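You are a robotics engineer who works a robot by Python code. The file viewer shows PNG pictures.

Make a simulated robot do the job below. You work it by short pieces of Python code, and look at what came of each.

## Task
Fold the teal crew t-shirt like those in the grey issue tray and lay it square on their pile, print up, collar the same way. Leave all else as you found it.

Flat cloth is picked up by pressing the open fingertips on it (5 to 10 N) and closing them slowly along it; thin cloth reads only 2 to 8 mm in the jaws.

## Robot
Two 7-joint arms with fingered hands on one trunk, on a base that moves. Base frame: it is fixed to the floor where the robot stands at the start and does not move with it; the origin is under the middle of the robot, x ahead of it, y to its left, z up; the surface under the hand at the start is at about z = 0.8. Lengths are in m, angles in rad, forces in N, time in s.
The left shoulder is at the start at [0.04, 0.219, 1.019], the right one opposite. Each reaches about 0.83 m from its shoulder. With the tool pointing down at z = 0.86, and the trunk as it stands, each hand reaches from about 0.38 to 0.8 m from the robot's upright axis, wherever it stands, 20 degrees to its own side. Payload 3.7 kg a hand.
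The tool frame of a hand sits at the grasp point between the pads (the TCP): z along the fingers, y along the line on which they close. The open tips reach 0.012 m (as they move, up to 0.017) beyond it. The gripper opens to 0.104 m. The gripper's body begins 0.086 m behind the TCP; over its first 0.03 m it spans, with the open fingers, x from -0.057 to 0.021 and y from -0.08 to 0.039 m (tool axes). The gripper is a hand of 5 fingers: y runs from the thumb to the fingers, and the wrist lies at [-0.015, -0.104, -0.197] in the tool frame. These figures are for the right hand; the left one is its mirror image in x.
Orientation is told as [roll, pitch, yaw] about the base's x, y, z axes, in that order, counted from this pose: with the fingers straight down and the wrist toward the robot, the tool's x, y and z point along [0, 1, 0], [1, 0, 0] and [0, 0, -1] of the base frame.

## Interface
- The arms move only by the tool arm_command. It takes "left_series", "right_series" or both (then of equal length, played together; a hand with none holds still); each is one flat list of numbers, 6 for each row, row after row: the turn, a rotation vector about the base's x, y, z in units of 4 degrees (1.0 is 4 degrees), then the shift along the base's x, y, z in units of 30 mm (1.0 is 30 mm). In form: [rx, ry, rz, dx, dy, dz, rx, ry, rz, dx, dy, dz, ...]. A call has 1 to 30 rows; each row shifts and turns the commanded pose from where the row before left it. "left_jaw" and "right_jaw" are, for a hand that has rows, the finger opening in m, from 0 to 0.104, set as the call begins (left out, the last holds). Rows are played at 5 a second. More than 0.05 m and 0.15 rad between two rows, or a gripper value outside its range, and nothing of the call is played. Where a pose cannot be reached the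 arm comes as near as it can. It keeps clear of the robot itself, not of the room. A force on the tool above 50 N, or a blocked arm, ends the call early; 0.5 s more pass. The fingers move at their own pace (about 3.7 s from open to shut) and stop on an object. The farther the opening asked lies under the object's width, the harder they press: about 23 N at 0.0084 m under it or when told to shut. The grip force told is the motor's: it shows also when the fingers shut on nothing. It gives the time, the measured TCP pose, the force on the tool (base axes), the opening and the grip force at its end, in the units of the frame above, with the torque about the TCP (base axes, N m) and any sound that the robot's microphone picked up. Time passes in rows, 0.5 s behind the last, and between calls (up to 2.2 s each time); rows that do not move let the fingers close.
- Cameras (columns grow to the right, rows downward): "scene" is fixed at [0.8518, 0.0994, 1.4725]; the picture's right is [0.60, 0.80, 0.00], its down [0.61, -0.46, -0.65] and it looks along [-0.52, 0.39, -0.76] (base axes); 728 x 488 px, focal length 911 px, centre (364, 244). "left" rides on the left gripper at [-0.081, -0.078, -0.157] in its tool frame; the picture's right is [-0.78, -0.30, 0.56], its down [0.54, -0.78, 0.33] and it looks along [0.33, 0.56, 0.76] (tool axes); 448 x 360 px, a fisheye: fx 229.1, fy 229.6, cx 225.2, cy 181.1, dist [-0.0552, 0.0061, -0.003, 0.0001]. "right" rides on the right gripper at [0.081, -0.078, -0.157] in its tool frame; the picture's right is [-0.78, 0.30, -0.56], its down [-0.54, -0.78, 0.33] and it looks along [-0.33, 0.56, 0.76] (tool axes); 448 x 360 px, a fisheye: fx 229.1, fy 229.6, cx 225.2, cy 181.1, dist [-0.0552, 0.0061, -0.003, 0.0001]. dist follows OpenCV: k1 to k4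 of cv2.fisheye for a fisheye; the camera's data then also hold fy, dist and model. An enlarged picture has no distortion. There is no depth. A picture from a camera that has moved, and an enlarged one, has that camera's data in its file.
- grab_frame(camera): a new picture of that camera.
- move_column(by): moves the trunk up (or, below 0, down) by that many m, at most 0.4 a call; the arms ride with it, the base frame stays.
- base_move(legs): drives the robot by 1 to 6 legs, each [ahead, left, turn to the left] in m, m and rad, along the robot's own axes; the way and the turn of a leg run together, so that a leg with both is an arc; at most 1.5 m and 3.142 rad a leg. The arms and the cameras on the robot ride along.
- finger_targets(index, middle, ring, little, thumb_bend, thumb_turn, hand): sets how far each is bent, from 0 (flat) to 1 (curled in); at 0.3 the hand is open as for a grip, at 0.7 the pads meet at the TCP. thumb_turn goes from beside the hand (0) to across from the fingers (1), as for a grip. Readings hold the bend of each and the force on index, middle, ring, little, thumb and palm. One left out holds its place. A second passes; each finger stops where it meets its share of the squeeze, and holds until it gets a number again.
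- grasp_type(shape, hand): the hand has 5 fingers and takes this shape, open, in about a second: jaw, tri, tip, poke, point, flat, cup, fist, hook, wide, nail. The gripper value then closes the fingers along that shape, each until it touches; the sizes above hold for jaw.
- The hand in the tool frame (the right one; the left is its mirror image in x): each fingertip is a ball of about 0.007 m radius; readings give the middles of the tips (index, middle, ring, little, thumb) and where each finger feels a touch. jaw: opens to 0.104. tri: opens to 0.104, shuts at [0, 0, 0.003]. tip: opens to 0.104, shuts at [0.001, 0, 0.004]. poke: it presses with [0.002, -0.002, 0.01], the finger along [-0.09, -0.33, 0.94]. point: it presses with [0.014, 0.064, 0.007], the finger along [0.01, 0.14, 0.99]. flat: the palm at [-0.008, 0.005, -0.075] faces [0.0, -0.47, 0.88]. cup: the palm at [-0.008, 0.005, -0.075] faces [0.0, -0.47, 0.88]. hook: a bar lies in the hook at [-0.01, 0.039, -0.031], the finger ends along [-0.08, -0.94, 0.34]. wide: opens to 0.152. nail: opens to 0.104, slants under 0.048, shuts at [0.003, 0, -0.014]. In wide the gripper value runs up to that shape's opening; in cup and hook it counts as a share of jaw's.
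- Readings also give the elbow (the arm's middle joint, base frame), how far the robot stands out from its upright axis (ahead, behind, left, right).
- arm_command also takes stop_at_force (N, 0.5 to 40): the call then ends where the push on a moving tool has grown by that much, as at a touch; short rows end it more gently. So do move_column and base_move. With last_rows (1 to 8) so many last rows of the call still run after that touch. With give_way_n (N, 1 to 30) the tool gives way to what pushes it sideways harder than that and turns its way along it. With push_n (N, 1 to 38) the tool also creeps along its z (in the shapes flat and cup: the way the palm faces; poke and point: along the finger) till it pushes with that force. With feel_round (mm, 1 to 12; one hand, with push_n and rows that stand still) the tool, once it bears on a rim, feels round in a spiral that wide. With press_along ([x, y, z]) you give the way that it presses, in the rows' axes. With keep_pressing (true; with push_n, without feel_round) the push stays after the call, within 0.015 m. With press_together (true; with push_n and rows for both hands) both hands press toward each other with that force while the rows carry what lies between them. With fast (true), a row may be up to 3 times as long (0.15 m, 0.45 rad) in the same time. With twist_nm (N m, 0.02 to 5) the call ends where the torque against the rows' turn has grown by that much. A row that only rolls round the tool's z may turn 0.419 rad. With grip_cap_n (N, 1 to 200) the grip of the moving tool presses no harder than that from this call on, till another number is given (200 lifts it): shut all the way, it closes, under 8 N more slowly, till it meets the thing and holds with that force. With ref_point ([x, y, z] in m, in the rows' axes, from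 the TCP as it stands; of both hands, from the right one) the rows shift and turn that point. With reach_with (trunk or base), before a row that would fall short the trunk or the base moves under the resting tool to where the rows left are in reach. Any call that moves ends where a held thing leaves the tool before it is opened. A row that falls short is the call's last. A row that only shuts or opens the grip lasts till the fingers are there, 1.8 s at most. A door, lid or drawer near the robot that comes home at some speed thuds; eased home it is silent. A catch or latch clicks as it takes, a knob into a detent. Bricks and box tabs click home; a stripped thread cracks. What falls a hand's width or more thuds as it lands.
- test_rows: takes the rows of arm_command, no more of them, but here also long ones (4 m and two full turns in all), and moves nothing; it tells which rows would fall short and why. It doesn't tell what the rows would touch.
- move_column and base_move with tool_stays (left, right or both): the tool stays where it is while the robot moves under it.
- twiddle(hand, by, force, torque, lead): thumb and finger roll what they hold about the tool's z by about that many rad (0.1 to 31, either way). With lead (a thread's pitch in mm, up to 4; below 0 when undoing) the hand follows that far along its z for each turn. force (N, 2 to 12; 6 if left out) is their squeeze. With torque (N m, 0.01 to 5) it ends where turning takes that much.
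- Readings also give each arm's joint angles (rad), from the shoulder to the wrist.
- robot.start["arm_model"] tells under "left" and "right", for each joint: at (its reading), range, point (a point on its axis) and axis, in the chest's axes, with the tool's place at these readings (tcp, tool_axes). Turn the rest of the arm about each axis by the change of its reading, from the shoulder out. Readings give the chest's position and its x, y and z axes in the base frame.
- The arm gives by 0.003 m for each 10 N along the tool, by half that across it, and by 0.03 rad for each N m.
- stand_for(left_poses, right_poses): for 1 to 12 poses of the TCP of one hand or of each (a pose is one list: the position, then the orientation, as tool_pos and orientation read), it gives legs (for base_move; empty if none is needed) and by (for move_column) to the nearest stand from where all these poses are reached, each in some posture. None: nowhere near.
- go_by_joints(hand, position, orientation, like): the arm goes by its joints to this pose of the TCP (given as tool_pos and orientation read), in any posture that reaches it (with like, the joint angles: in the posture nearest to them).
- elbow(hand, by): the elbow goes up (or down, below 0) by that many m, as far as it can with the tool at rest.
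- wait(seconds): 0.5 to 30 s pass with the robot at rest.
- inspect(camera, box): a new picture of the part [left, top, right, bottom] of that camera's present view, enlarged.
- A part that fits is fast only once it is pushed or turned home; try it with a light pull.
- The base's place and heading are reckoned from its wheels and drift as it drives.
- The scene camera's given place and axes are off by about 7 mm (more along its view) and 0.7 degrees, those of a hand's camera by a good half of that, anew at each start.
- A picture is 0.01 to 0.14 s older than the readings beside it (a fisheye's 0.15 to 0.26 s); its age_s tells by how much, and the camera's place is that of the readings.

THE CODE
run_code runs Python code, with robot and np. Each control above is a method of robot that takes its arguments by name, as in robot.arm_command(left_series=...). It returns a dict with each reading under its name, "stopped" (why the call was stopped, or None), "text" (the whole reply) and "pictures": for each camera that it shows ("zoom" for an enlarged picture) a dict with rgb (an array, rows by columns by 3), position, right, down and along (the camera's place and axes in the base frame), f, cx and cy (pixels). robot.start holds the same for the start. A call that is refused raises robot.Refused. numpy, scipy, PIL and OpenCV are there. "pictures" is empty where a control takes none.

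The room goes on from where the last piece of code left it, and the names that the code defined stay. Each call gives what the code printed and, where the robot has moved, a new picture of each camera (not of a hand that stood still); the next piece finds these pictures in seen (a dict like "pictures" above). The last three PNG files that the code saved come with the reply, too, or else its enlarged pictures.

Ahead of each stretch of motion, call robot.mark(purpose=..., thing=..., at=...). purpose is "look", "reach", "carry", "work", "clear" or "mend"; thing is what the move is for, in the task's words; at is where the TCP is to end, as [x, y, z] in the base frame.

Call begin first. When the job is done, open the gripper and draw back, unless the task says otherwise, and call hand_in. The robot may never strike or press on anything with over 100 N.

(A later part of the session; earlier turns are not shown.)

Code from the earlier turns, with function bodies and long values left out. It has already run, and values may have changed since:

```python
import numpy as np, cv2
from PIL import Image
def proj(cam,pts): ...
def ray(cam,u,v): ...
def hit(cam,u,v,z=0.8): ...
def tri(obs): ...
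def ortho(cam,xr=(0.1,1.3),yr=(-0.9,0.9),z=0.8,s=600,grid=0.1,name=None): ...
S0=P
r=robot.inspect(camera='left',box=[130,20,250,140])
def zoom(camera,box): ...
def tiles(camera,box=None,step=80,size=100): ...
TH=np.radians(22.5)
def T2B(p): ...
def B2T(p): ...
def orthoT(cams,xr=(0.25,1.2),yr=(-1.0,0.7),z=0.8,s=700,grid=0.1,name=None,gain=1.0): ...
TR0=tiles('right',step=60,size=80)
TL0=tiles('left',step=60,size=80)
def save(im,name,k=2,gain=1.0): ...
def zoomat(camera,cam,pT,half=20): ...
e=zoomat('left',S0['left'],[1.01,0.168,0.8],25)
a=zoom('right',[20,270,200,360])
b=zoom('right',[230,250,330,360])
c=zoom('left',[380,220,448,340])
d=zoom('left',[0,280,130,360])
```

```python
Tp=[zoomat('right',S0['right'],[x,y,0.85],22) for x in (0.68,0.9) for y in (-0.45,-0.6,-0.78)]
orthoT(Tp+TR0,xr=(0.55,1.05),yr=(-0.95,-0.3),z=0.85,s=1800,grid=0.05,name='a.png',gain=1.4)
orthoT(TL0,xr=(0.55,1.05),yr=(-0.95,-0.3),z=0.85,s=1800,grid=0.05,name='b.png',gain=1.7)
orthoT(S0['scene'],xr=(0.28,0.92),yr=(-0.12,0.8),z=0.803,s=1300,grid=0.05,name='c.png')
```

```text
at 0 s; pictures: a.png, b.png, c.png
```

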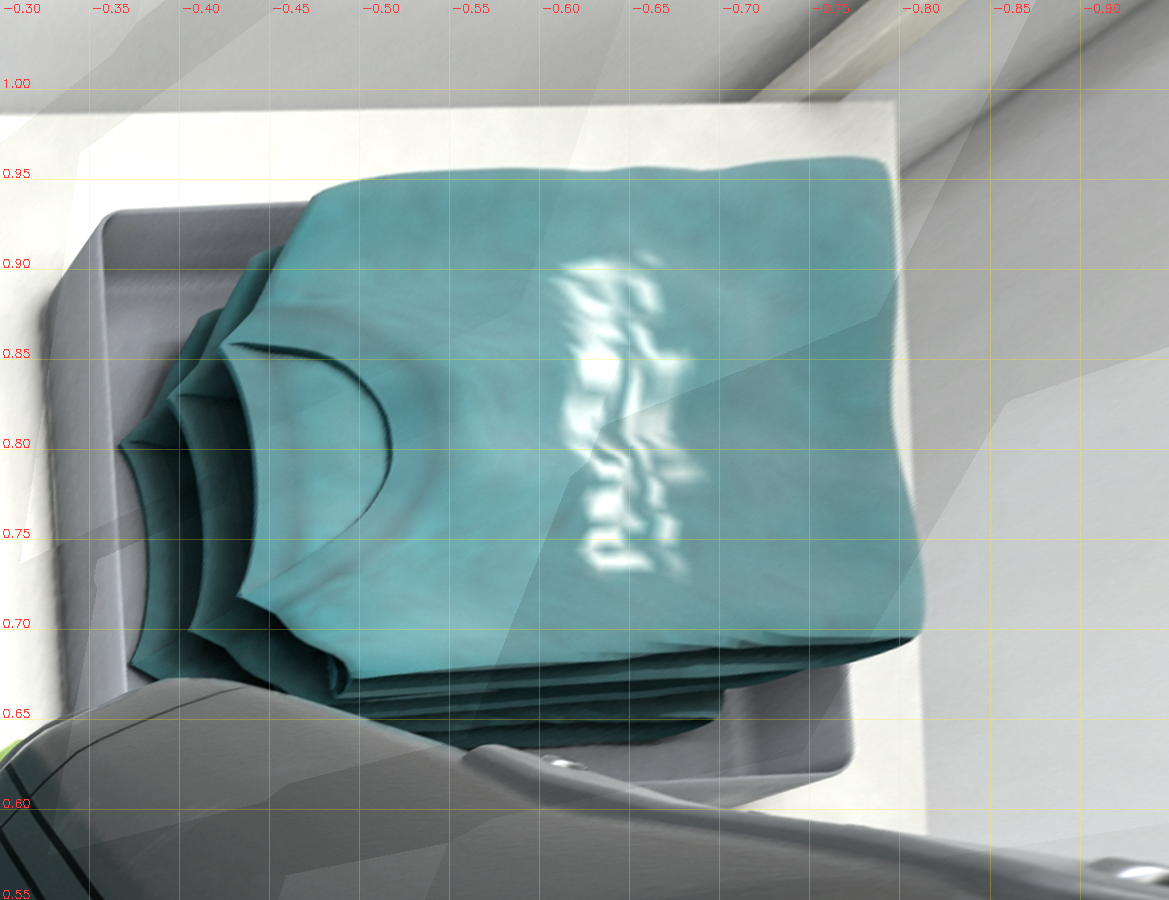

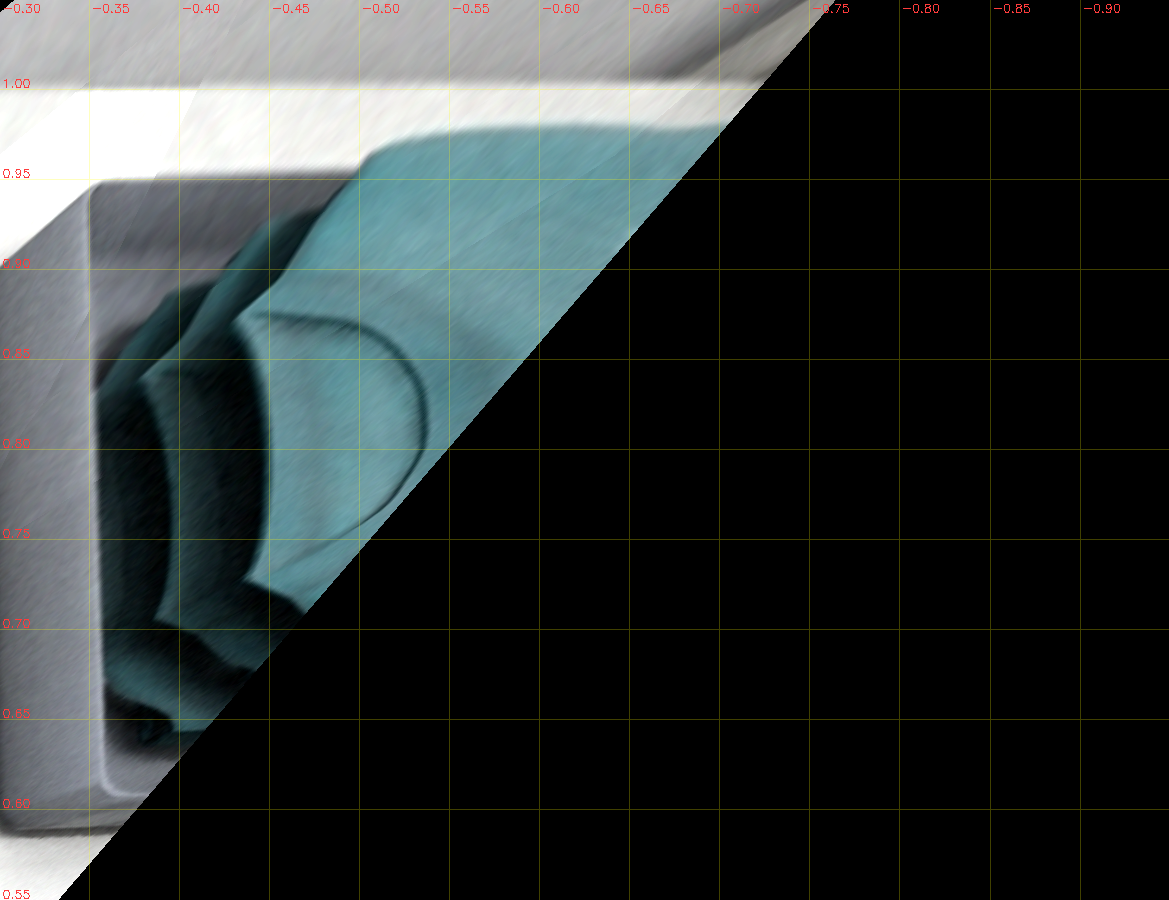

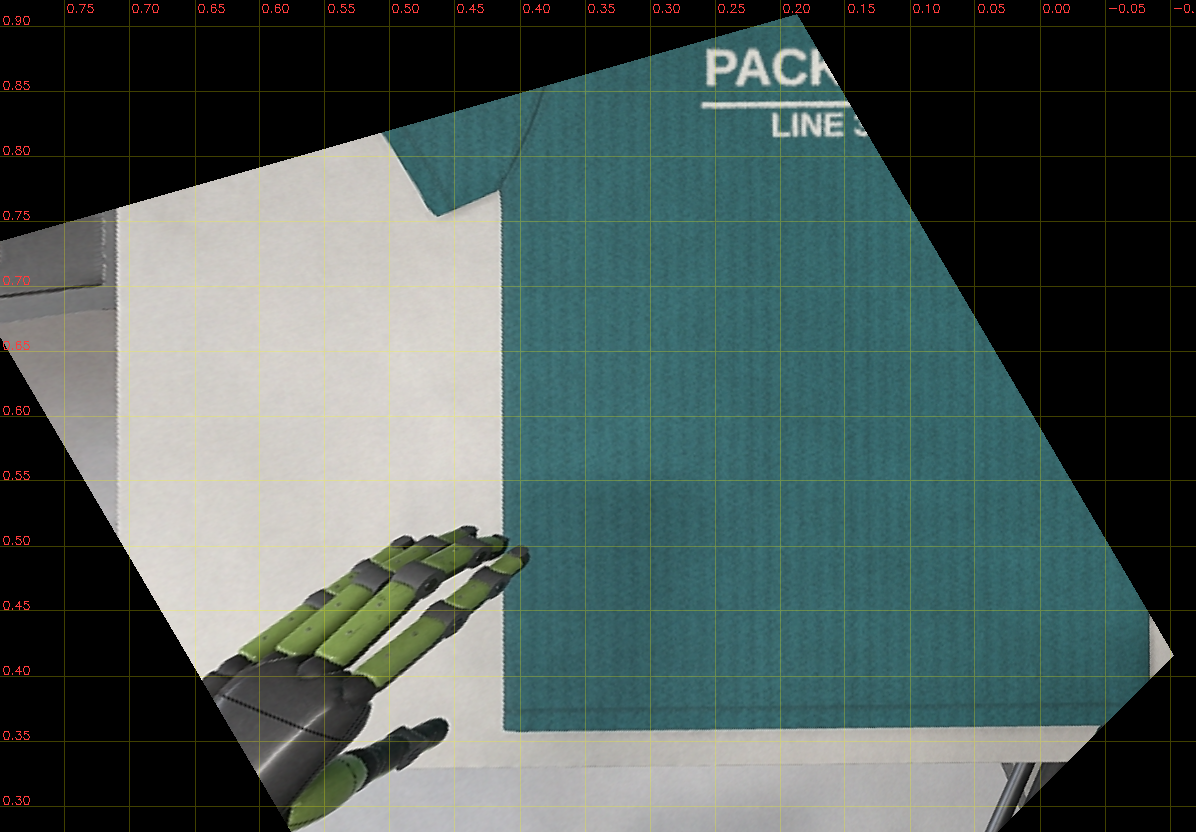

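```python
from scipy.spatial.transform import Rotation as Ro
from scipy.optimize import least_squares
AM=robot.start['arm_model']
R0=np.array([[0,1,0],[1,0,0],[0,0,-1.]]).T
def Rrpy(r,p,y): return Ro.from_euler('xyz',[r,p,y]).as_matrix()@R0
def rpy(R): return Ro.from_matrix(R@R0.T).as_euler('xyz')
def Rz(a): return Ro.from_euler('z',a).as_matrix()
def fk(h,q,full=False):
    m=AM[h];R=np.eye(3);t=np.zeros(3);pts=[]
    for i in range(7):
        a=np.array(m['axis'][i]);a/=np.linalg.norm(a);p=np.array(m['point'][i])
        pts.append(R@p+t)
        Ri=Ro.from_rotvec(a*(q[i]-m['at'][i])).as_matrix()
        t=R@(p-Ri@p)+t;R=R@Ri
    P=R@np.array(m['tcp'])+t;RR=R@np.array(m['tool_axes']).T
    return (P,RR,pts) if full else (P,RR)
def ik(h,p,R,q0,w=0.002):
    lo,hi=np.array(AM[h]['range']).T
    q0=np.clip(q0,lo+0.021,hi-0.021)
    def f(q):
        P,RR=fk(h,q)
        return np.r_[P-p,0.2*Ro.from_matrix(RR@R.T).as_rotvec(),w*(q-q0)]
    s=least_squares(f,q0,bounds=(lo+0.02,hi-0.02),max_nfev=40)
    e=f(s.x)
    return s.x,np.linalg.norm(e[:3]),np.linalg.norm(e[3:6])/0.2,min((s.x-lo).min(),(hi-s.x).min())
D=np.radians
def RT(yaw,pitch=0,roll=0):
    # tool in table frame: pitch>0 leans fingers forward (along +y tool), roll about closing axis
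    return Rz(D(yaw))@Ro.from_euler('y',-D(pitch)).as_matrix()@Ro.from_euler('x',D(roll)).as_matrix()@R0
def chest(st,p,R):
    X,Y,hd,zc=st;M=Rz(-D(hd))
    return M@(np.array(p)-[X,Y,zc]),M@R
rng=np.random.default_rng(0)
def tryik(h,st,p,R,n=4,q0=None):
    pc,Rc=chest(st,p,R);out=[]
    seeds=[np.array(AM[h]['at'])] if q0 is None else [q0]
    lo,hi=np.array(AM[h]['range']).T
    seeds+=[rng.uniform(lo,hi)*0.6 for _ in range(n)]
    for s in seeds:
        q,ep,er,mg=ik(h,pc,Rc,s)
        el=fk(h,q,True)[2][3]
        out.append((round(ep,3),round(er,3),round(mg,2),q.round(2),el.round(2)))
    return pc.round(2),out
for st in [(0.06,0.0,50,1.02),(0.06,-0.03,40,1.02)]:
    print(st)
    for h,p,R in [('left',[0.39,0.303,0.815],RT(90)),('left',[0.39,0.303,0.815],RT(70)),('left',[0.22,0.36,0.86],RT(80)),('right',[0.83,0.3,0.815],RT(85))]:
        pc,o=tryik(h,st,p,R,3);print(h,pc)
        for x in o: print('   ',x)
```

```text
(0.06, 0.0, 50, 1.02)
left [ 0.44 -0.06 -0.21]
    (np.float64(0.11), np.float64(0.509), np.float64(0.02), array([-1.13,  2.55,  1.17,  2.18,  1.23, -1.14,  2.29]), array([0.29, 0.38, 0.11]))
    (np.float64(0.029), np.float64(0.212), np.float64(0.02), array([ 0.51, -0.38, -0.73,  1.77,  2.45,  1.99, -2.11]), array([ 0.19,  0.09, -0.25]))
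    (np.float64(0.029), np.float64(0.212), np.float64(0.02), array([ 0.51, -0.38, -0.73,  1.77,  2.45,  1.99, -2.11]), array([ 0.19,  0.09, -0.25]))
    (np.float64(0.029), np.float64(0.212), np.float64(0.02), array([ 0.51, -0.38, -0.73,  1.77, -0.69, -1.99,  1.03]), array([ 0.19,  0.09, -0.25]))
left [ 0.44 -0.06 -0.21]
    (np.float64(0.098), np.float64(0.422), np.float64(0.02), array([-1.13,  2.55,  1.14,  2.19,  1.1 , -1.03,  2.06]), array([0.29, 0.38, 0.11]))
    (np.float64(0.074), np.float64(0.891), np.float64(0.02), array([ 0.11, -0.38, -0.04,  2.17, -2.84,  1.43,  2.98]), array([ 0.09,  0.1 , -0.29]))
    (np.float64(0.013), np.float64(0.093), np.float64(0.02), array([ 0.54, -0.38, -0.69,  1.81, -0.56, -1.99,  0.76]), array([ 0.2 ,  0.09, -0.24]))
    (np.float64(0.013), np.float64(0.093), np.float64(0.02), array([ 0.54, -0.38, -0.69,  1.81, -0.56, -1.99,  0.76]), array([ 0.2 ,  0.09, -0.24]))
left [ 0.38  0.11 -0.16]
    (np.float64(0.011), np.float64(0.061), np.float64(0.02), array([-1.13,  2.55,  1.3 ,  2.34,  1.3 , -1.64,  2.23]), array([0.29, 0.38, 0.11]))
    (np.float64(0.0), np.float64(0.0), np.float64(0.02), array([ 1.68,  0.53, -1.53,  2.31, -1.95,  1.99, -0.95]), array([0.32, 0.36, 0.03]))
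    (np.float64(0.0), np.float64(0.0), np.float64(0.21), array([ 2.07,  0.48, -1.92,  2.31, -1.79,  1.63, -0.84]), array([0.3 , 0.35, 0.14]))
    (np.float64(0.0), np.float64(0.001), np.float64(0.02), array([ 1.68,  0.53, -1.53,  2.31,  1.19, -1.99,  2.19]), array([0.32, 0.36, 0.03]))
right [ 0.72 -0.4  -0.21]
    (np.float64(0.041), np.float64(0.45), np.float64(0.02), array([ 1.84,  0.75, -2.24,  1.12, -1.57,  0.42, -2.98]), array([ 0.28, -0.43,  0.05]))
    (np.float64(0.021), np.float64(0.112), np.float64(0.1), array([ 1.48,  0.4 , -0.25,  0.13,  0.83, -1.15, -1.06]), array([ 0.33, -0.34, -0.01]))
    (np.float64(0.021), np.float64(0.112), np.float64(0.1), array([ 1.49,  0.42, -0.58,  0.14,  1.15, -1.13, -1.04]), array([ 0.33, -0.34, -0.01]))
    (np.float64(0.021), np.float64(0.112), np.float64(0.1), array([ 1.52,  0.44, -1.16,  0.13, -1.42,  1.09,  2.1 ]), array([ 0.33, -0.34, -0.01]))
(0.06, -0.03, 40, 1.02)
left [ 0.47  0.04 -0.21]
    (np.float64(0.067), np.float64(0.343), np.float64(0.02), array([-1.13,  2.55,  1.14,  2.1 ,  1.29, -1.33,  2.34]), array([0.29, 0.38, 0.11]))
    (np.float64(0.097), np.float64(1.053), np.float64(0.02), array([ 0.02, -0.38,  0.21,  2.3 , -2.84,  1.31,  2.98]), array([ 0.06,  0.1 , -0.29]))
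    (np.float64(0.163), np.float64(0.618), np.float64(0.02), array([ 1.47, -0.38,  2.55,  0.05,  2.84, -1.82,  1.27]), array([ 0.34,  0.11, -0.04]))
    (np.float64(0.021), np.float64(0.154), np.float64(0.02), array([ 0.48, -0.38, -0.48,  1.85,  2.27,  1.99, -2.28]), array([ 0.19,  0.09, -0.25]))
left [ 0.47  0.04 -0.21]
    (np.float64(0.053), np.float64(0.261), np.float64(0.02), array([-1.13,  2.55,  1.11,  2.13,  1.16, -1.23,  2.1 ]), array([0.29, 0.38, 0.11]))
    (np.float64(0.11), np.float64(0.603), np.float64(0.02), array([ 1.62, -0.38,  2.55,  0.05,  0.31,  1.73, -2.27]), array([ 0.34,  0.11, -0.  ]))
    (np.float64(0.008), np.float64(0.053), np.float64(0.02), array([ 0.5 , -0.38, -0.44,  1.91, -0.73, -1.99,  0.57]), array([ 0.2 ,  0.09, -0.25]))
    (np.float64(0.008), np.float64(0.053), np.float64(0.02), array([ 0.5 , -0.38, -0.44,  1.91, -0.73, -1.99,  0.57]), array([ 0.2 ,  0.09, -0.25]))
left [ 0.37  0.2  -0.16]
    (np.float64(0.0), np.float64(0.0), np.float64(0.11), array([-1.02,  2.39,  1.13,  2.4 ,  1.32, -1.67,  2.28]), array([0.25, 0.42, 0.12]))
    (np.float64(0.0), np.float64(0.0), np.float64(0.11), array([ 1.85,  0.81, -1.71,  2.4 ,  1.24, -1.88,  2.22]), array([0.26, 0.43, 0.06]))
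    (np.float64(0.022), np.float64(0.156), np.float64(0.02), array([ 0.33, -0.38, -0.25,  2.46,  2.12,  1.99, -2.98]), array([ 0.15,  0.09, -0.27]))
    (np.float64(0.097), np.float64(0.55), np.float64(0.02), array([ 2.51, -0.38,  2.55,  1.9 ,  0.69,  0.85, -2.98]), array([0.23, 0.11, 0.23]))
right [ 0.8  -0.24 -0.21]
    (np.float64(0.054), np.float64(0.509), np.float64(0.02), array([ 1.71,  0.43, -2.13,  0.91, -1.57,  0.4 , -2.98]), array([ 0.33, -0.34,  0.03]))
    (np.float64(0.047), np.float64(0.233), np.float64(0.1), array([ 1.49,  0.09,  0.78,  0.13, -0.2 , -1.  , -1.09]), array([ 0.35, -0.27, -0.01]))
    (np.float64(0.047), np.float64(0.233), np.float64(0.09), array([ 1.48,  0.16, -0.41,  0.13,  0.94, -0.98, -1.01]), array([ 0.35, -0.27, -0.01]))
    (np.float64(0.047), np.float64(0.233), np.float64(0.1), array([ 1.47,  0.13,  0.11,  0.13,  0.44, -1.  , -1.04]), array([ 0.35, -0.27, -0.01]))
at 0 s; pictures: none, as the robot has not moved
```

```python
def rodr(a,t):
    K=np.array([[0,-a[2],a[1]],[a[2],0,-a[0]],[-a[1],a[0],0]])
    return np.eye(3)+np.sin(t)*K+(1-np.cos(t))*K@K
_M={h:(np.array(AM[h]['axis'])/np.linalg.norm(AM[h]['axis'],axis=1)[:,None],np.array(AM[h]['point']),np.array(AM[h]['at']),np.array(AM[h]['tcp']),np.array(AM[h]['tool_axes']).T,np.array(AM[h]['range'])) for h in AM}
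def fkJ(h,q):
    A,Pp,at,tcp,TA,_=_M[h];R=np.eye(3);t=np.zeros(3);ps=[];ax=[]
    for i in range(7):
        ps.append(R@Pp[i]+t);ax.append(R@A[i])
        Ri=rodr(A[i],q[i]-at[i]);t=R@(Pp[i]-Ri@Pp[i])+t;R=R@Ri
    P=R@tcp+t;ps=np.array(ps);ax=np.array(ax)
    return P,R@TA,np.vstack([np.cross(ax,P-ps).T,ax.T]),ps
def ik(h,p,R,q0,it=60):
    lo,hi=_M[h][5].T;q=np.clip(np.array(q0,float),lo+.02,hi-.02);Wt=np.array([1,1,1,.25,.25,.25])
    for k in range(it):
        P,RR,J,ps=fkJ(h,q);E=R@RR.T
        e=np.r_[p-P,cv2.Rodrigues(E)[0].ravel()]*Wt;J=J*Wt[:,None]
        Jp=J.T@np.linalg.inv(J@J.T+1e-4*np.eye(6))
        g=np.clip(0.45-(q-lo),0,1)-np.clip(0.45-(hi-q),0,1)
        dq=Jp@e+(np.eye(7)-Jp@J)@g*(0.5 if k<it-10 else 0)
        m=np.abs(dq).max()
        q=np.clip(q+dq*min(1,0.3/max(m,1e-9)),lo+.02,hi-.02)
        if m<1e-3: break
    P,RR,J,ps=fkJ(h,q)
    return q,np.linalg.norm(p-P),np.linalg.norm(cv2.Rodrigues(R@RR.T)[0]),min((q-lo).min(),(hi-q).min()),ps[3]
SEED={'left':[np.array(AM['left']['at']),np.array([0.5,0.5,0,1.5,0.3,-1.2,0.3]),np.array([1.2,0.5,-0.8,1.5,2.0,-1.0,-1.0])],
      'right':[np.array(AM['right']['at']),np.array([1.2,0.3,-0.8,1.0,-1.8,1.2,-1.0]),np.array([1.2,0.3,-0.3,1.0,0.8,-1.1,-1.0])]}
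def best(h,st,p,R,seeds=None):
    pc,Rc=chest(st,p,R);b=(-1,None,None)
    for s in (seeds or SEED[h]):
        q,ep,er,mg,el=ik(h,pc,Rc,s)
        sc=mg if (ep<0.002 and er<0.01) else -(ep+0.2*er)
        if sc>b[0]: b=(round(sc,3),q.round(2),el.round(2))
    return b
import itertools,time
t0=time.time();res=[]
for Xr,Yr,hd,zc in itertools.product([0.08],[-0.05,0.02,0.09],[15,30,45],[1.05,1.15,1.22]):
    st=(Xr,Yr,hd,zc)
    a=best('left',st,[0.39,0.303,0.815],RT(80))
    b=best('right',st,[0.82,0.28,0.815],RT(80,0,25))
    c=best('left',st,[0.23,0.45,0.88],RT(70))
    print(st,a[0],a[1],'|',b[0],b[1],'|',c[0])
print(time.time()-t0, RT(90,0,25))
```

```text
(0.08, -0.05, 15, 1.05) 0.261 [ 1.98  0.79 -2.19  2.25  1.23 -1.68  2.57] | -0.23 [ 1.27 -0.22 -0.44  0.4   0.95 -1.2  -0.64] | -0.017
(0.08, -0.05, 15, 1.15) 0.153 [ 0.11 -0.17 -0.05  2.14 -0.8  -1.85  0.79] | -0.247 [ 1.14 -0.22 -0.5   0.4   0.96 -1.09 -0.71] | 0.021
(0.08, -0.05, 15, 1.22) 0.282 [ 0.   -0.06 -0.11  2.   -0.67 -1.73  1.03] | -0.266 [ 1.05 -0.22 -0.56  0.4   0.98 -1.01 -0.76] | 0.131
(0.08, -0.05, 30, 1.05) 0.429 [ 1.92  0.45 -2.11  2.03  1.26 -1.58  2.44] | -0.17 [ 1.29  0.04 -0.33  0.4   0.97 -1.3  -0.66] | 0.139
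(0.08, -0.05, 30, 1.15) 0.142 [ 0.24 -0.18 -0.33  1.93 -0.72 -1.87  0.88] | -0.186 [ 1.16  0.03 -0.37  0.4   1.   -1.18 -0.74] | 0.171
(0.08, -0.05, 30, 1.22) 0.279 [ 0.17 -0.07 -0.39  1.8  -0.62 -1.73  1.09] | -0.206 [ 1.07  0.02 -0.41  0.4   1.03 -1.09 -0.8 ] | 0.269
(0.08, -0.05, 45, 1.05) 0.43 [ 1.81  0.18 -1.96  1.8   1.21 -1.58  2.26] | -0.114 [ 1.28  0.33 -0.23  0.4   0.99 -1.39 -0.7 ] | 0.34
(0.08, -0.05, 45, 1.15) 0.13 [ 0.41 -0.18 -0.63  1.71 -0.53 -1.88  1.04] | -0.131 [ 1.14  0.31 -0.24  0.4   1.04 -1.26 -0.79] | 0.368
(0.08, -0.05, 45, 1.22) 0.268 [ 0.39 -0.07 -0.74  1.58 -0.42 -1.74  1.24] | -0.151 [ 1.04  0.29 -0.25  0.4   1.08 -1.17 -0.84] | 0.431
(0.08, 0.02, 15, 1.05) 0.219 [ 1.95  0.54 -2.13  2.25  1.37 -1.7   2.78] | -0.196 [ 1.29 -0.14 -0.4   0.4   0.97 -1.3  -0.71] | -0.106
(0.08, 0.02, 15, 1.15) 0.102 [ 0.05 -0.26 -0.25  2.14 -0.94 -1.9   0.9 ] | -0.212 [ 1.15 -0.14 -0.45  0.4   0.98 -1.19 -0.79] | -0.101
(0.08, 0.02, 15, 1.22) 0.214 [-0.03 -0.14 -0.29  2.   -0.8  -1.79  1.14] | -0.231 [ 1.06 -0.15 -0.49  0.4   1.   -1.1  -0.84] | -0.026
(0.08, 0.02, 30, 1.05) 0.383 [ 1.93  0.25 -2.07  2.04  1.38 -1.61  2.62] | -0.137 [ 1.3   0.13 -0.29  0.4   0.99 -1.39 -0.73] | -0.025
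(0.08, 0.02, 30, 1.15) 0.094 [ 0.16 -0.27 -0.49  1.94 -0.86 -1.91  0.96] | -0.153 [ 1.16  0.12 -0.32  0.4   1.02 -1.27 -0.82] | -0.007
(0.08, 0.02, 30, 1.22) 0.214 [ 0.11 -0.16 -0.53  1.81 -0.73 -1.79  1.18] | -0.173 [ 1.06  0.11 -0.34  0.4   1.04 -1.18 -0.88] | 0.117
(0.08, 0.02, 45, 1.05) 0.399 [ 1.87 -0.   -1.98  1.83  1.33 -1.59  2.43] | -0.084 [ 1.27  0.42 -0.19  0.4   1.02 -1.48 -0.77] | 0.172
(0.08, 0.02, 45, 1.15) 0.087 [ 0.3  -0.3  -0.73  1.74 -0.69 -1.92  1.07] | -0.1 [ 1.12  0.4  -0.19  0.4   1.06 -1.35 -0.86] | 0.203
(0.08, 0.02, 45, 1.22) 0.199 [ 0.3  -0.17 -0.83  1.6  -0.54 -1.81  1.29] | -0.121 [ 1.01  0.38 -0.2   0.4   1.1  -1.26 -0.92] | 0.299
(0.08, 0.09, 15, 1.05) -0.095 [ 0.2  -0.38 -0.44  2.19 -1.34 -1.99  0.66] | -0.168 [ 1.3  -0.05 -0.36  0.4   0.99 -1.4  -0.78] | -0.137
(0.08, 0.09, 15, 1.15) 0.049 [-0.01 -0.35 -0.44  2.08 -1.08 -1.94  1.02] | -0.183 [ 1.16 -0.06 -0.4   0.4   1.   -1.28 -0.86] | -0.161
(0.08, 0.09, 15, 1.22) 0.158 [-0.06 -0.22 -0.46  1.95 -0.92 -1.85  1.26] | -0.202 [ 1.07 -0.06 -0.43  0.4   1.01 -1.19 -0.92] | -0.083
(0.08, 0.09, 30, 1.05) -0.105 [ 0.25 -0.38 -0.62  2.   -1.19 -1.99  0.75] | -0.111 [ 1.3   0.22 -0.27  0.4   1.01 -1.49 -0.8 ] | -0.09
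(0.08, 0.09, 30, 1.15) 0.026 [ 0.08 -0.38 -0.64  1.89 -0.99 -1.94  1.06] | -0.126 [ 1.15  0.21 -0.28  0.4   1.04 -1.36 -0.89] | -0.059
(0.08, 0.09, 30, 1.22) 0.156 [ 0.07 -0.24 -0.68  1.76 -0.83 -1.85  1.28] | -0.146 [ 1.05  0.2  -0.3   0.4   1.06 -1.27 -0.96] | 0.021
(0.08, 0.09, 45, 1.05) 0.25 [ 1.8  -0.15 -1.87  1.8   1.35 -1.73  2.54] | -0.06 [ 1.44  0.48 -0.2   0.05  0.99 -1.52 -0.99] | 0.053
(0.08, 0.09, 45, 1.15) -0.005 [ 0.21 -0.38 -0.87  1.71 -0.8  -1.97  1.15] | -0.077 [ 1.28  0.46 -0.17  0.05  1.04 -1.4  -1.1 ] | 0.087
(0.08, 0.09, 45, 1.22) 0.127 [ 0.22 -0.27 -0.94  1.58 -0.66 -1.86  1.36] | -0.099 [ 1.17  0.44 -0.16  0.05  1.08 -1.32 -1.17] | 0.192
1.9589614868164062 [[-9.06307787e-01  2.22044605e-16 -4.22618262e-01]
 [ 2.01240755e-16  1.00000000e+00  9.38401050e-17]
 [ 4.22618262e-01  0.00000000e+00 -9.06307787e-01]]
at 0 s; pictures: none, as the robot has not moved
```

```python
SEED['left'].append(np.array([1.9,0.45,-2.1,2.0,1.26,-1.58,2.44]))
for Xr,Yr,hd,zc in itertools.product([0.05,0.1],[-0.05,0.02,0.08],[30,42,55],[1.03]):
    st=(Xr,Yr,hd,zc)
    a=best('left',st,[0.39,0.303,0.815],RT(85))
    b=best('right',st,[0.85,0.29,0.815],RT(80,0,-25))
    b2=best('right',st,[0.80,0.29,0.815],RT(80,0,-25))
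    c=best('left',st,[0.23,0.45,0.88],RT(70))
    print(st,a[0],a[1],'|',b[0],b2[0],b2[1],'|',c[0])
```

```text
(0.05, -0.05, 30, 1.03) 0.442 [ 1.98  0.36 -2.12  1.88  1.39 -1.56  2.42] | -0.112 -0.068 [ 1.36 -0.03 -0.85  0.4   0.81 -0.82 -0.7 ] | 0.224
(0.05, -0.05, 42, 1.03) 0.444 [ 1.89  0.13 -2.01  1.68  1.35 -1.56  2.28] | -0.06 -0.016 [ 1.38  0.15 -0.63  0.35  0.72 -0.9  -0.78] | 0.389
(0.05, -0.05, 55, 1.03) 0.304 [ 1.76 -0.1  -1.85  1.47  1.23 -1.62  2.1 ] | -0.004 0.796 [ 1.12  0.47 -0.31  0.83  0.54 -1.14 -0.7 ] | 0.53
(0.05, 0.02, 30, 1.03) 0.424 [ 2.01  0.16 -2.11  1.89  1.52 -1.56  2.58] | -0.068 -0.022 [ 1.38  0.04 -0.73  0.37  0.84 -0.9  -0.86] | 0.067
(0.05, 0.02, 42, 1.03) 0.374 [ 1.92 -0.03 -1.99  1.71  1.45 -1.6   2.43] | -0.018 0.708 [ 1.17  0.31 -0.38  0.77  0.59 -1.12 -0.79] | 0.231
(0.05, 0.02, 55, 1.03) 0.167 [ 1.82 -0.23 -1.86  1.51  1.34 -1.64  2.26] | 0.752 0.752 [ 0.92  0.63 -0.22  1.14  0.63 -1.26 -0.68] | 0.419
(0.05, 0.08, 30, 1.03) 0.325 [ 2.03 -0.   -2.07  1.85  1.62 -1.58  2.68] | -0.035 0.535 [ 1.26  0.13 -0.43  0.59  0.65 -1.06 -0.93] | -0.024
(0.05, 0.08, 42, 1.03) 0.244 [ 1.9  -0.16 -1.92  1.68  1.49 -1.68  2.53] | 0.56 0.782 [ 1.03  0.45 -0.33  1.03  0.65 -1.23 -0.78] | 0.136
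(0.05, 0.08, 55, 1.03) 0.035 [ 1.86 -0.37 -1.85  1.51  1.42 -1.67  2.37] | 0.789 0.703 [ 0.76  0.75 -0.12  1.32  0.72 -1.3  -0.68] | 0.312
(0.1, -0.05, 30, 1.03) 0.421 [ 2.02  0.45 -2.14  2.08  1.37 -1.59  2.53] | -0.068 -0.024 [ 1.49 -0.2  -0.8   0.05  0.88 -0.77 -0.83] | 0.103
(0.1, -0.05, 42, 1.03) 0.445 [ 1.95  0.23 -2.04  1.9   1.35 -1.56  2.39] | -0.016 0.564 [ 1.2   0.16 -0.44  0.73  0.48 -1.1  -0.64] | 0.255
(0.1, -0.05, 55, 1.03) 0.412 [ 1.85  0.01 -1.92  1.71  1.28 -1.58  2.22] | 0.796 0.739 [ 0.98  0.48 -0.31  1.14  0.49 -1.27 -0.54] | 0.443
(0.1, 0.02, 30, 1.03) 0.3 [ 2.03  0.25 -2.09  2.09  1.5  -1.6   2.7 ] | -0.022 0.441 [ 1.22  0.04 -0.49  0.71  0.55 -1.09 -0.74] | -0.045
(0.1, 0.02, 42, 1.03) 0.442 [ 2.    0.04 -2.03  1.92  1.48 -1.56  2.56] | 0.708 0.739 [ 1.03  0.34 -0.39  1.11  0.53 -1.26 -0.62] | 0.082
(0.1, 0.02, 55, 1.03) 0.264 [ 1.9  -0.14 -1.9   1.75  1.38 -1.62  2.39] | 0.752 0.658 [ 0.8   0.64 -0.21  1.4   0.59 -1.35 -0.53] | 0.263
(0.1, 0.08, 30, 1.03) 0.192 [ 2.14  0.01 -2.12  2.05  1.68 -1.48  2.81] | 0.535 0.596 [ 1.08  0.19 -0.46  1.02  0.59 -1.22 -0.72] | -0.096
(0.1, 0.08, 42, 1.03) 0.295 [ 1.99 -0.11 -1.96  1.9   1.56 -1.62  2.67] | 0.782 0.676 [ 0.9   0.47 -0.33  1.32  0.61 -1.33 -0.63] | -0.025
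(0.1, 0.08, 55, 1.03) 0.122 [ 1.93 -0.28 -1.87  1.75  1.46 -1.65  2.51] | 0.703 0.624 [ 0.64  0.75 -0.09  1.56  0.69 -1.38 -0.54] | 0.145
at 0 s; pictures: none, as the robot has not moved
```

```python
from scipy.interpolate import PchipInterpolator
from scipy.spatial.transform import Slerp
LAST={k:v for k,v in robot.start.items()}
def upd(r):
    for k,v in r.items():
        if k not in('pictures',): LAST[k]=v
    return r
def poseB(h): return np.array(LAST[h+'_tool_pos'],float),Rrpy(*LAST[h+'_orientation'])
def poseT(h):
    p,R=poseB(h);return B2T(p),Rz(-TH)@R
def stT():
    x,y,hd=LAST['robot x, y, heading'];p=B2T([x,y,0]);return (p[0],p[1],np.degrees(hd-TH),LAST['chest position'][2])
def sample(start,wps,ts,n,ease=True):
    # start,wps: (p,R) in the table frame; ts: share of the way at which each is passed
    ts=np.r_[0,ts];Pp=np.array([start[0]]+[w[0] for w in wps],float);Rs=Ro.from_matrix([start[1]]+[w[1] for w in wps])
    u=np.arange(n+1)/n
    if ease: u=0.55*u+0.45*(3*u*u-2*u**3)
    u=np.clip(u,0,1)
    return list(zip(PchipInterpolator(ts,Pp)(u),Slerp(ts,Rs)(u).as_matrix()))
def torows(seq):
    out=[]
    for (p0,Ra),(p1,Rb) in zip(seq[:-1],seq[1:]):
        w=T2B(Ro.from_matrix(Rb@Ra.T).as_rotvec());d=T2B(np.array(p1)-np.array(p0))
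        assert np.linalg.norm(d)<0.0499 and np.linalg.norm(w)<0.149,(np.linalg.norm(d),np.linalg.norm(w))
        out+=list(w/D(4))+list(d/0.03)
    return [float(x) for x in out]
def path(h,wps,n,ts=None,ease=True,start=None):
    if ts is None: ts=np.arange(1,len(wps)+1)/len(wps)
    return torows(sample(start or poseT(h),wps,ts,n,ease))
def show(r=None):
    if r is not None:
        upd(r);print('t',r.get('time'),'stopped',r.get('stopped'))
        extra=[l for l in r['text'].split('\n') if not any(l.startswith(k) for k in ('left_','right_','time','trunk','robot x','stands','chest'))]
        print(extra)
    for h in('left','right'):
        p,R=poseT(h);e=np.degrees(rpy(R))
        print(h,'T',p.round(4),'roll,pitch,yaw',e.round(1),'F',B2T(np.array(LAST[h+'_force'],float)).round(1),'open',LAST[h+'_opening'],'grip',LAST[h+'_grasp_force'],'ff',LAST[h+'_finger forces'],'q',LAST[h+'_joint angles'],'elb',B2T(np.array(LAST[h+'_elbow'])).round(2))
    print('stand',np.round(stT(),3),LAST['stands out'])
def mark(purpose,thing,pT): robot.mark(purpose=purpose,thing=thing,at=[float(x) for x in T2B(np.array(pT,float))])
def emul(st,p,R):
    # a pose meant for stand st, as it would lie to the robot where it stands now
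    pc,Rc=chest(st,p,R);X,Y,hd,zc=stT();M=Rz(D(hd))
    return M@pc+[X,Y,zc],M@Rc
S1=(0.07,0.02,50,1.019)
L=path('left',[emul(S1,[0.25,0.46,0.93],RT(70)),emul(S1,[0.39,0.303,0.86],RT(85))],20,[0.6,1])
Rr=path('right',[emul(S1,[0.66,0.2,0.99],RT(62,0,-12)),emul(S1,[0.80,0.24,0.95],RT(78,0,-22))],20,[0.5,1])
r=robot.test_rows(left_series=L,right_series=Rr);print(r['text'] if isinstance(r,dict) else r)
```

```text
Traceback (most recent call last):
  File "code11", line 47, in <module>
    Rr=path('right',[emul(S1,[0.66,0.2,0.99],RT(62,0,-12)),emul(S1,[0.80,0.24,0.95],RT(78,0,-22))],20,[0.5,1])
  File "code11", line 30, in path
    return torows(sample(start or poseT(h),wps,ts,n,ease))
  File "code11", line 25, in torows
    assert np.linalg.norm(d)<0.0499 and np.linalg.norm(w)<0.149,(np.linalg.norm(d),np.linalg.norm(w))
           ^^^^^^^^^^^^^^^^^^^^^^^^^^^^^^^^^^^^^^^^^^^^^^^^^^^^
AssertionError: (np.float64(0.05059845132542641), np.float64(0.02699847046641353))
at 0 s; pictures: none, as the robot has not moved
```

```python
L=path('left',[emul(S1,[0.25,0.46,0.93],RT(70)),emul(S1,[0.39,0.303,0.86],RT(85))],22,[0.6,1])
Rr=path('right',[emul(S1,[0.66,0.2,0.99],RT(62,0,-12)),emul(S1,[0.80,0.24,0.95],RT(78,0,-22))],22,[0.62,1])
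r=robot.test_rows(left_series=L,right_series=Rr);print(r)
```

```text
{'stopped': None, 'text': 'left hand would fall short: row 15, 16, 17, 18, 19, 20, 21, 22 (row 15: joint 1, 2 at its end (1 is at the shoulder); short by 0.03 m and 0.035 rad; the last pose is in reach with the trunk moved by 0.2 m; with reach_with the robot looks for a place from which the rows are in reach)\nright hand would fall short: row 17, 18, 19, 20, 21, 22 (row 17: joint 7 at its end (1 is at the shoulder); short by 0.021 m and 0.052 rad; another posture of the arm reaches the last pose; with reach_with the robot looks for a place from which the rows are in reach)\nleft fingertips at the last pose, as now bent (base frame): [[0.473, -0.035, 0.858], [0.464, -0.02, 0.857], [0.455, -0.006, 0.861], [0.444, 0.005, 0.88], [0.374, -0.097, 0.859]]\nright fingertips at the last pose, as now bent (base frame): [[0.685, -0.387, 0.946], [0.694, -0.401, 0.951], [0.7, -0.414, 0.961], [0.702, -0.42, 0.984], [0.584, -0.446, 0.949]]', 'left hand would fall short': 'row 15, 16, 17, 18, 19, 20, 21, 22 (row 15: joint 1, 2 at its end (1 is at the shoulder); short by 0.03 m and 0.035 rad; the last pose is in reach with the trunk moved by 0.2 m; with reach_with the robot looks for a place from which the rows are in reach)', 'right hand would fall short': 'row 17, 18, 19, 20, 21, 22 (row 17: joint 7 at its end (1 is at the shoulder); short by 0.021 m and 0.052 rad; another posture of the arm reaches the last pose; with reach_with the robot looks for a place from which the rows are in reach)', 'left fingertips at the last pose, as now bent (base frame)': [[0.473, -0.035, 0.858], [0.464, -0.02, 0.857], [0.455, -0.006, 0.861], [0.444, 0.005, 0.88], [0.374, -0.097, 0.859]], 'right fingertips at the last pose, as now bent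 (base frame)': [[0.685, -0.387, 0.946], [0.694, -0.401, 0.951], [0.7, -0.414, 0.961], [0.702, -0.42, 0.984], [0.584, -0.446, 0.949]], 'pictures': {}}
at 0 s; pictures: scene
```

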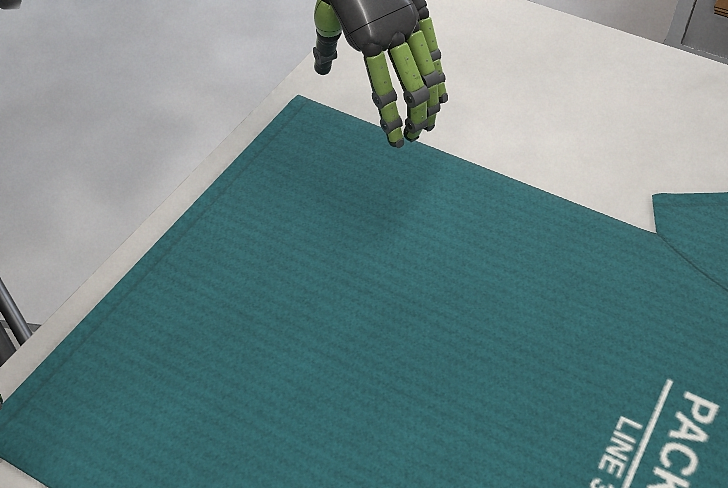

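```python
def track(h,q,items,verbose=True):
    # items: (stand,p,R); follows them in small steps from posture q
    prev=None
    for st,p,R in items:
        pc,Rc=chest(st,p,R);worst=9;we=0
        if prev is None: seq=[(pc,Rc)]
        else: seq=sample(prev,[(pc,Rc)],[1],8,False)[1:]
        for a,b in seq:
            q,ep,er,mg,el=ik(h,a,b,q,30);worst=min(worst,mg);we=max(we,ep+0.2*er)
        prev=(pc,Rc)
        if verbose: print(h,pc.round(2),'margin %.2f err %.3f'%(worst,we),q.round(2),'elbow',el.round(2),'z %.2f'%(el[2]+st[3]))
    return q
S1h=(0.07,0.02,50,1.2);S2=(0.08,0.25,0,1.2)
def rel(st,a,l,z,yaw,pitch=0,roll=0):
    X,Y,hd,zc=st;return (st,Rz(D(hd))@np.array([a,l,0])+[X,Y,z],RT(yaw+hd,pitch,roll))
IL=[(S1,[0.39,0.303,0.815],RT(85)),(S1,[0.24,0.38,0.87],RT(80)),rel(S1,0.52,0.31,1.18,0,45),(S2,[0.89,0.56,1.31],RT(0,55)),(S2,[0.63,0.56,1.06],RT(0,45)),(S2,[0.38,0.56,0.825],RT(0,35)),((0.08,0.25,15,1.05),[0.74,0.56,0.815],RT(0,0))]
IR=[(S1,[0.86,0.29,0.815],RT(80,0,-25)),rel(S1,0.52,-0.31,1.18,0,45),(S2,[0.89,-0.06,1.31],RT(0,55)),(S2,[0.63,-0.06,1.06],RT(0,45)),(S2,[0.38,-0.06,0.825],RT(0,35)),((0.1,0.25,15,1.05),[0.85,0.07,0.815],RT(0,0))]
track('left',[1.9,0.05,-1.95,1.8,1.35,-1.58,2.35],IL);print()
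track('left',[1.9,0.05,-1.95,1.8,-1.79,1.58,-0.79],IL);print()
track('right',[0.95,0.55,-0.3,1.1,0.55,-1.25,-0.65],IR);print()
for yaw,roll in [(80,-25),(80,-10),(70,-10),(60,-10),(60,0)]:
    print(yaw,roll,best('right',S1,[0.84,0.29,0.815],RT(yaw,0,roll),[np.array([1.84,0.75,-2.0,1.0,-1.57,0.8,-2.5])]),best('right',S1,[0.84,0.29,0.815],RT(yaw,0,roll),[np.array([0.95,0.55,-0.3,1.1,0.55,-1.25,-0.65])]))
```

```text
left [ 0.42 -0.06 -0.2 ] margin 0.29 err 0.000 [ 1.92 -0.11 -1.92  1.68  1.43 -1.61  2.37] elbow [0.34 0.16 0.1 ] z 1.12
left [ 0.39  0.1  -0.15] margin 0.25 err 0.000 [ 2.18  0.43 -1.98  2.27  1.42 -1.54  2.29] elbow [0.29 0.33 0.16] z 1.18
left [0.52 0.31 0.16] margin 0.18 err 0.000 [ 2.52  1.23 -1.87  1.99  1.05 -0.98  0.95] elbow [0.12 0.51 0.1 ] z 1.12
left [0.81 0.31 0.11] margin 0.52 err 0.000 [ 1.94  0.56 -1.91  0.82  0.67 -0.23  1.21] elbow [0.3  0.37 0.1 ] z 1.30
left [ 0.55  0.31 -0.14] margin 0.36 err 0.000 [ 1.47  1.35 -1.74  2.15 -0.17 -0.81  1.73] elbow [ 0.13  0.52 -0.01] z 1.19
left [ 0.3   0.31 -0.38] margin 0.16 err 0.000 [ 0.72  1.39 -2.12  2.24 -1.13 -1.3   2.28] elbow [ 0.08  0.53 -0.06] z 1.14
left [ 0.72  0.13 -0.24] margin 0.21 err 0.000 [ 1.59  0.26 -1.82  0.73  1.61 -0.79  0.27] elbow [0.35 0.28 0.  ] z 1.05

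left [ 0.42 -0.06 -0.2 ] margin 0.29 err 0.000 [ 1.92 -0.11 -1.92  1.68 -1.71  1.61 -0.77] elbow [0.34 0.16 0.1 ] z 1.12
left [ 0.39  0.1  -0.15] margin 0.25 err 0.000 [ 2.18  0.43 -1.98  2.27 -1.72  1.54 -0.85] elbow [0.29 0.33 0.16] z 1.18
left [0.52 0.31 0.16] margin 0.18 err 0.000 [ 2.52  1.23 -1.87  1.99 -2.1   0.98 -2.19] elbow [0.12 0.51 0.1 ] z 1.12
left [0.81 0.31 0.11] margin 0.37 err 0.000 [ 1.9   0.57 -1.8   0.82 -2.43  0.26 -2.07] elbow [0.3  0.37 0.09] z 1.29
left [ 0.55  0.31 -0.14] margin 0.02 err 0.005 [ 0.2   0.66  0.01  2.15 -2.84  0.88 -2.7 ] elbow [ 0.11  0.41 -0.24] z 0.96
left [ 0.3   0.31 -0.38] margin 0.02 err 0.014 [-0.9   0.32  0.25  2.24 -2.84  0.13 -2.98] elbow [-0.18  0.32 -0.2 ] z 1.00
left [ 0.72  0.13 -0.24] margin 0.02 err 0.036 [ 1.47  0.27 -1.49  0.73 -1.82  0.91 -2.89] elbow [ 0.35  0.28 -0.03] z 1.02

right [ 0.71 -0.43 -0.2 ] margin 0.67 err 0.000 [ 1.19  0.48 -0.31  0.71  0.63 -1.12 -0.87] elbow [ 0.31 -0.36 -0.09] z 0.93
right [ 0.52 -0.31  0.16] margin 0.42 err 0.000 [ 1.33  0.81 -0.27  1.99  0.73 -1.59  0.48] elbow [ 0.26 -0.45 -0.04] z 0.98
right [ 0.81 -0.31  0.11] margin 0.54 err 0.000 [ 1.47  0.39 -0.49  0.82  0.51 -0.57  0.12] elbow [ 0.34 -0.33 -0.01] z 1.19
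right [ 0.55 -0.31 -0.14] margin 0.35 err 0.000 [ 0.23  0.82 -0.12  2.16  0.21 -0.85  0.68] elbow [ 0.11 -0.45 -0.21] z 0.99
right [ 0.3  -0.31 -0.38] margin 0.15 err 0.000 [-0.91  0.37  0.21  2.25 -0.2  -0.13  0.62] elbow [-0.18 -0.34 -0.2 ] z 1.00
right [ 0.68 -0.37 -0.24] margin 0.22 err 0.000 [ 1.05  0.51 -0.47  1.02  0.49 -1.31  0.34] elbow [ 0.29 -0.37 -0.12] z 0.93

80 -25 (np.float64(-0.164), array([ 1.6 ,  0.73, -1.71,  0.83, -1.57,  0.74, -2.98]), array([ 0.29, -0.42,  0.01])) (np.float64(0.822), array([ 1.11,  0.5 , -0.3 ,  0.88,  0.61, -1.19, -0.78]), array([ 0.3 , -0.37, -0.11]))
80 -10 (np.float64(-0.271), array([ 1.54,  0.5 , -1.29,  0.21, -1.42,  1.03, -2.98]), array([ 0.33, -0.36, -0.  ])) (np.float64(0.332), array([ 1.37,  0.44, -0.26,  0.37,  0.74, -1.2 , -0.95]), array([ 0.33, -0.35, -0.04]))
70 -10 (np.float64(-0.182), array([ 1.52,  0.58, -1.38,  0.45, -1.54,  0.96, -2.98]), array([ 0.32, -0.38, -0.01])) (np.float64(0.538), array([ 1.27,  0.45, -0.25,  0.57,  0.62, -1.22, -0.67]), array([ 0.32, -0.35, -0.07]))
60 -10 (np.float64(-0.088), array([ 1.58,  0.65, -1.64,  0.66, -1.57,  0.88, -2.98]), array([ 0.3, -0.4,  0. ])) (np.float64(0.641), array([ 1.22,  0.43, -0.25,  0.68,  0.49, -1.23, -0.44]), array([ 0.32, -0.35, -0.08]))
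60 0 (np.float64(-0.16), array([ 1.53,  0.51, -1.32,  0.26, -1.5 ,  1.01, -2.98]), array([ 0.33, -0.36, -0.01])) (np.float64(0.356), array([ 1.36,  0.43, -0.2 ,  0.39,  0.6 , -1.19, -0.54]), array([ 0.33, -0.35, -0.04]))
at 0 s; pictures: none, as the robot has not moved
```

```python
def leg_to(X,Y,hd):
    x,y,h,_=stT();d=(Rz(-D(h))@np.array([X-x,Y-y,0]))[:2];t=D(hd-h)
    V=np.eye(2) if abs(t)<1e-4 else np.array([[np.sin(t),-(1-np.cos(t))],[1-np.cos(t),np.sin(t)]])/t
    a=np.linalg.solve(V,d);return [float(a[0]),float(a[1]),float(t)]
def gbj(h,p,R,like):
    return robot.go_by_joints(hand=h,position=[float(x) for x in T2B(np.array(p,float))],orientation=[float(x) for x in rpy(Rz(TH)@R)],like=[float(x) for x in like])
mark('reach','teal crew t-shirt',[0.39,0.303,0.89])
show(robot.base_move(legs=[leg_to(0.07,0.02,50)]))
mark('reach','teal crew t-shirt',[0.80,0.26,0.96])
show(gbj('right',[0.80,0.26,0.96],RT(78,0,-22),[1.3,0.5,-0.3,1.1,0.6,-1.4,-0.75]))
mark('reach','teal crew t-shirt',[0.39,0.303,0.89])
show(gbj('left',[0.39,0.303,0.89],RT(85),[2.05,-0.1,-1.95,1.7,1.43,-1.6,2.3]))
```

```text
t 3.4 stopped None
[]
left T [-0.0431  0.6033  0.9318] roll,pitch,yaw [-0.2  0.  47.2] F [-0.2 -0.1 -0.5] open 0.1037 grip 0.1 ff [0.0, 0.1, 0.0, 0.0, 0.0, 0.1] q [-0.37, 1.278, 1.025, 2.009, 1.428, -1.625, 0.187] elb [-0.3   0.39  0.94]
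right T [0.2877 0.3813 0.9722] roll,pitch,yaw [-0.1  0.  47.6] F [0.  0.  0.1] open 0.1037 grip 0.1 ff [0.0, 0.0, 0.1, 0.0, 0.1, 0.1] q [1.934, 0.068, -1.426, 1.745, -1.833, 1.733, -1.515] elb [0.46 0.11 1.14]
stand [6.7000e-02 1.8000e-02 4.7286e+01 1.0190e+00] [0.49, 0.42, 0.59, 0.28]
t 9.1 stopped None
[]
left T [-0.0425  0.6033  0.9319] roll,pitch,yaw [-0.2  0.  47.1] F [0.2 0.  0.1] open 0.1037 grip 0.0 ff [0.1, 0.0, 0.0, 0.0, 0.0, 0.0] q [-0.368, 1.276, 1.023, 2.004, 1.428, -1.625, 0.182] elb [-0.3   0.39  0.94]
right T [0.8    0.2602 0.9594] roll,pitch,yaw [-22.2   0.1  77.9] F [0.  0.1 0.3] open 0.1037 grip 0.2 ff [0.0, 0.0, 0.0, 0.0, 0.0, 0.0] q [1.401, 0.592, -0.593, 1.018, 0.845, -1.45, -0.553] elb [ 0.56 -0.02  0.99]
stand [6.7000e-02 1.8000e-02 4.7172e+01 1.0190e+00] [0.75, 0.42, 0.59, 0.46]
t 14.9 stopped None
[]
left T [0.3905 0.3027 0.89  ] roll,pitch,yaw [ 0.1  0.1 84.9] F [ 0.3 -0.1  0. ] open 0.1037 grip 0.1 ff [0.0, 0.0, 0.1, 0.0, 0.0, 0.0] q [2.061, -0.024, -1.82, 1.696, 1.555, -1.703, 2.29] elb [0.15 0.38 1.16]
right T [0.8014 0.2595 0.9585] roll,pitch,yaw [-22.    0.1  77.9] F [-0.  -0.1  0.1] open 0.1037 grip 0.0 ff [0.1, 0.0, 0.0, 0.0, 0.1, 0.0] q [1.4, 0.592, -0.59, 1.025, 0.843, -1.454, -0.552] elb [ 0.56 -0.02  0.99]
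stand [6.7000e-02 1.8000e-02 4.7172e+01 1.0190e+00] [0.75, 0.42, 0.27, 0.47]
at 15 s; pictures: scene, right, left
```

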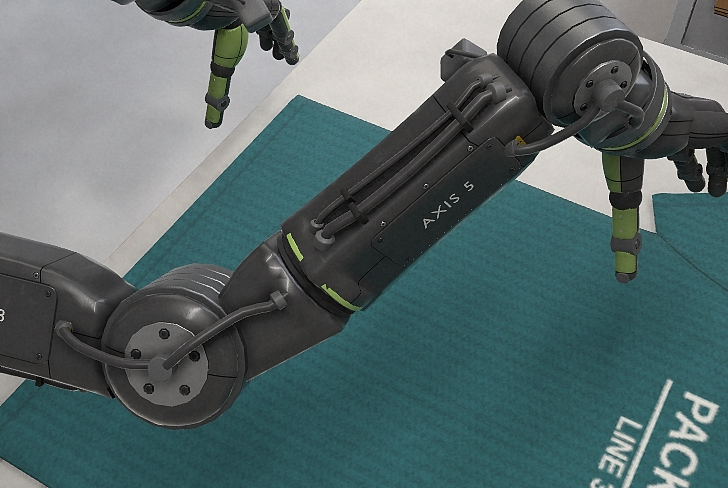

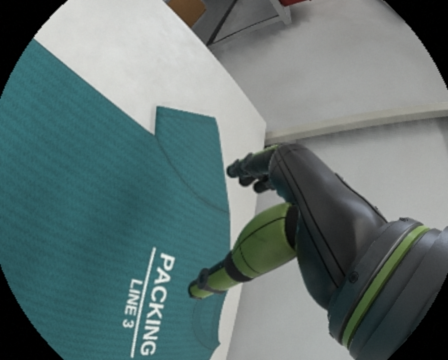

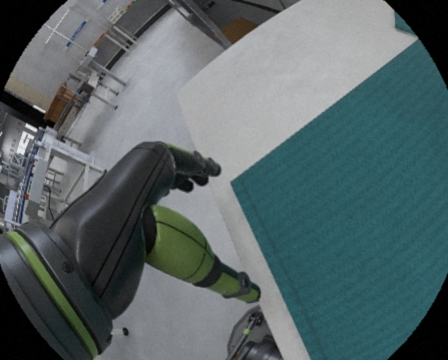

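```python
S_1={k:v for k,v in seen.items()}
TL1=tiles('left',box=[160,0,448,360],step=70,size=90);TR1=tiles('right',box=[0,0,300,360],step=70,size=90)
orthoT(TL1+[seen['left']],xr=(0.25,0.9),yr=(0.0,0.8),z=0.802,s=1300,grid=0.05,name='a.png',gain=1.4)
orthoT(TR1+[seen['right']],xr=(0.45,1.15),yr=(0.0,0.8),z=0.802,s=1300,grid=0.05,name='b.png',gain=1.2)
def tipsT(h):
    p,R=poseT(h);return p+np.array(LAST[h+'_fingertips'])@R.T
im=seen['scene']['rgb'].copy()
for h in('left','right'):
    for u,v in proj(seen['scene'],T2B(tipsT(h))): cv2.circle(im,(int(u),int(v)),3,(255,0,0),1)
save(im,'c.png',1.6)
```

```text
at 15 s; pictures: a.png, b.png, c.png
```

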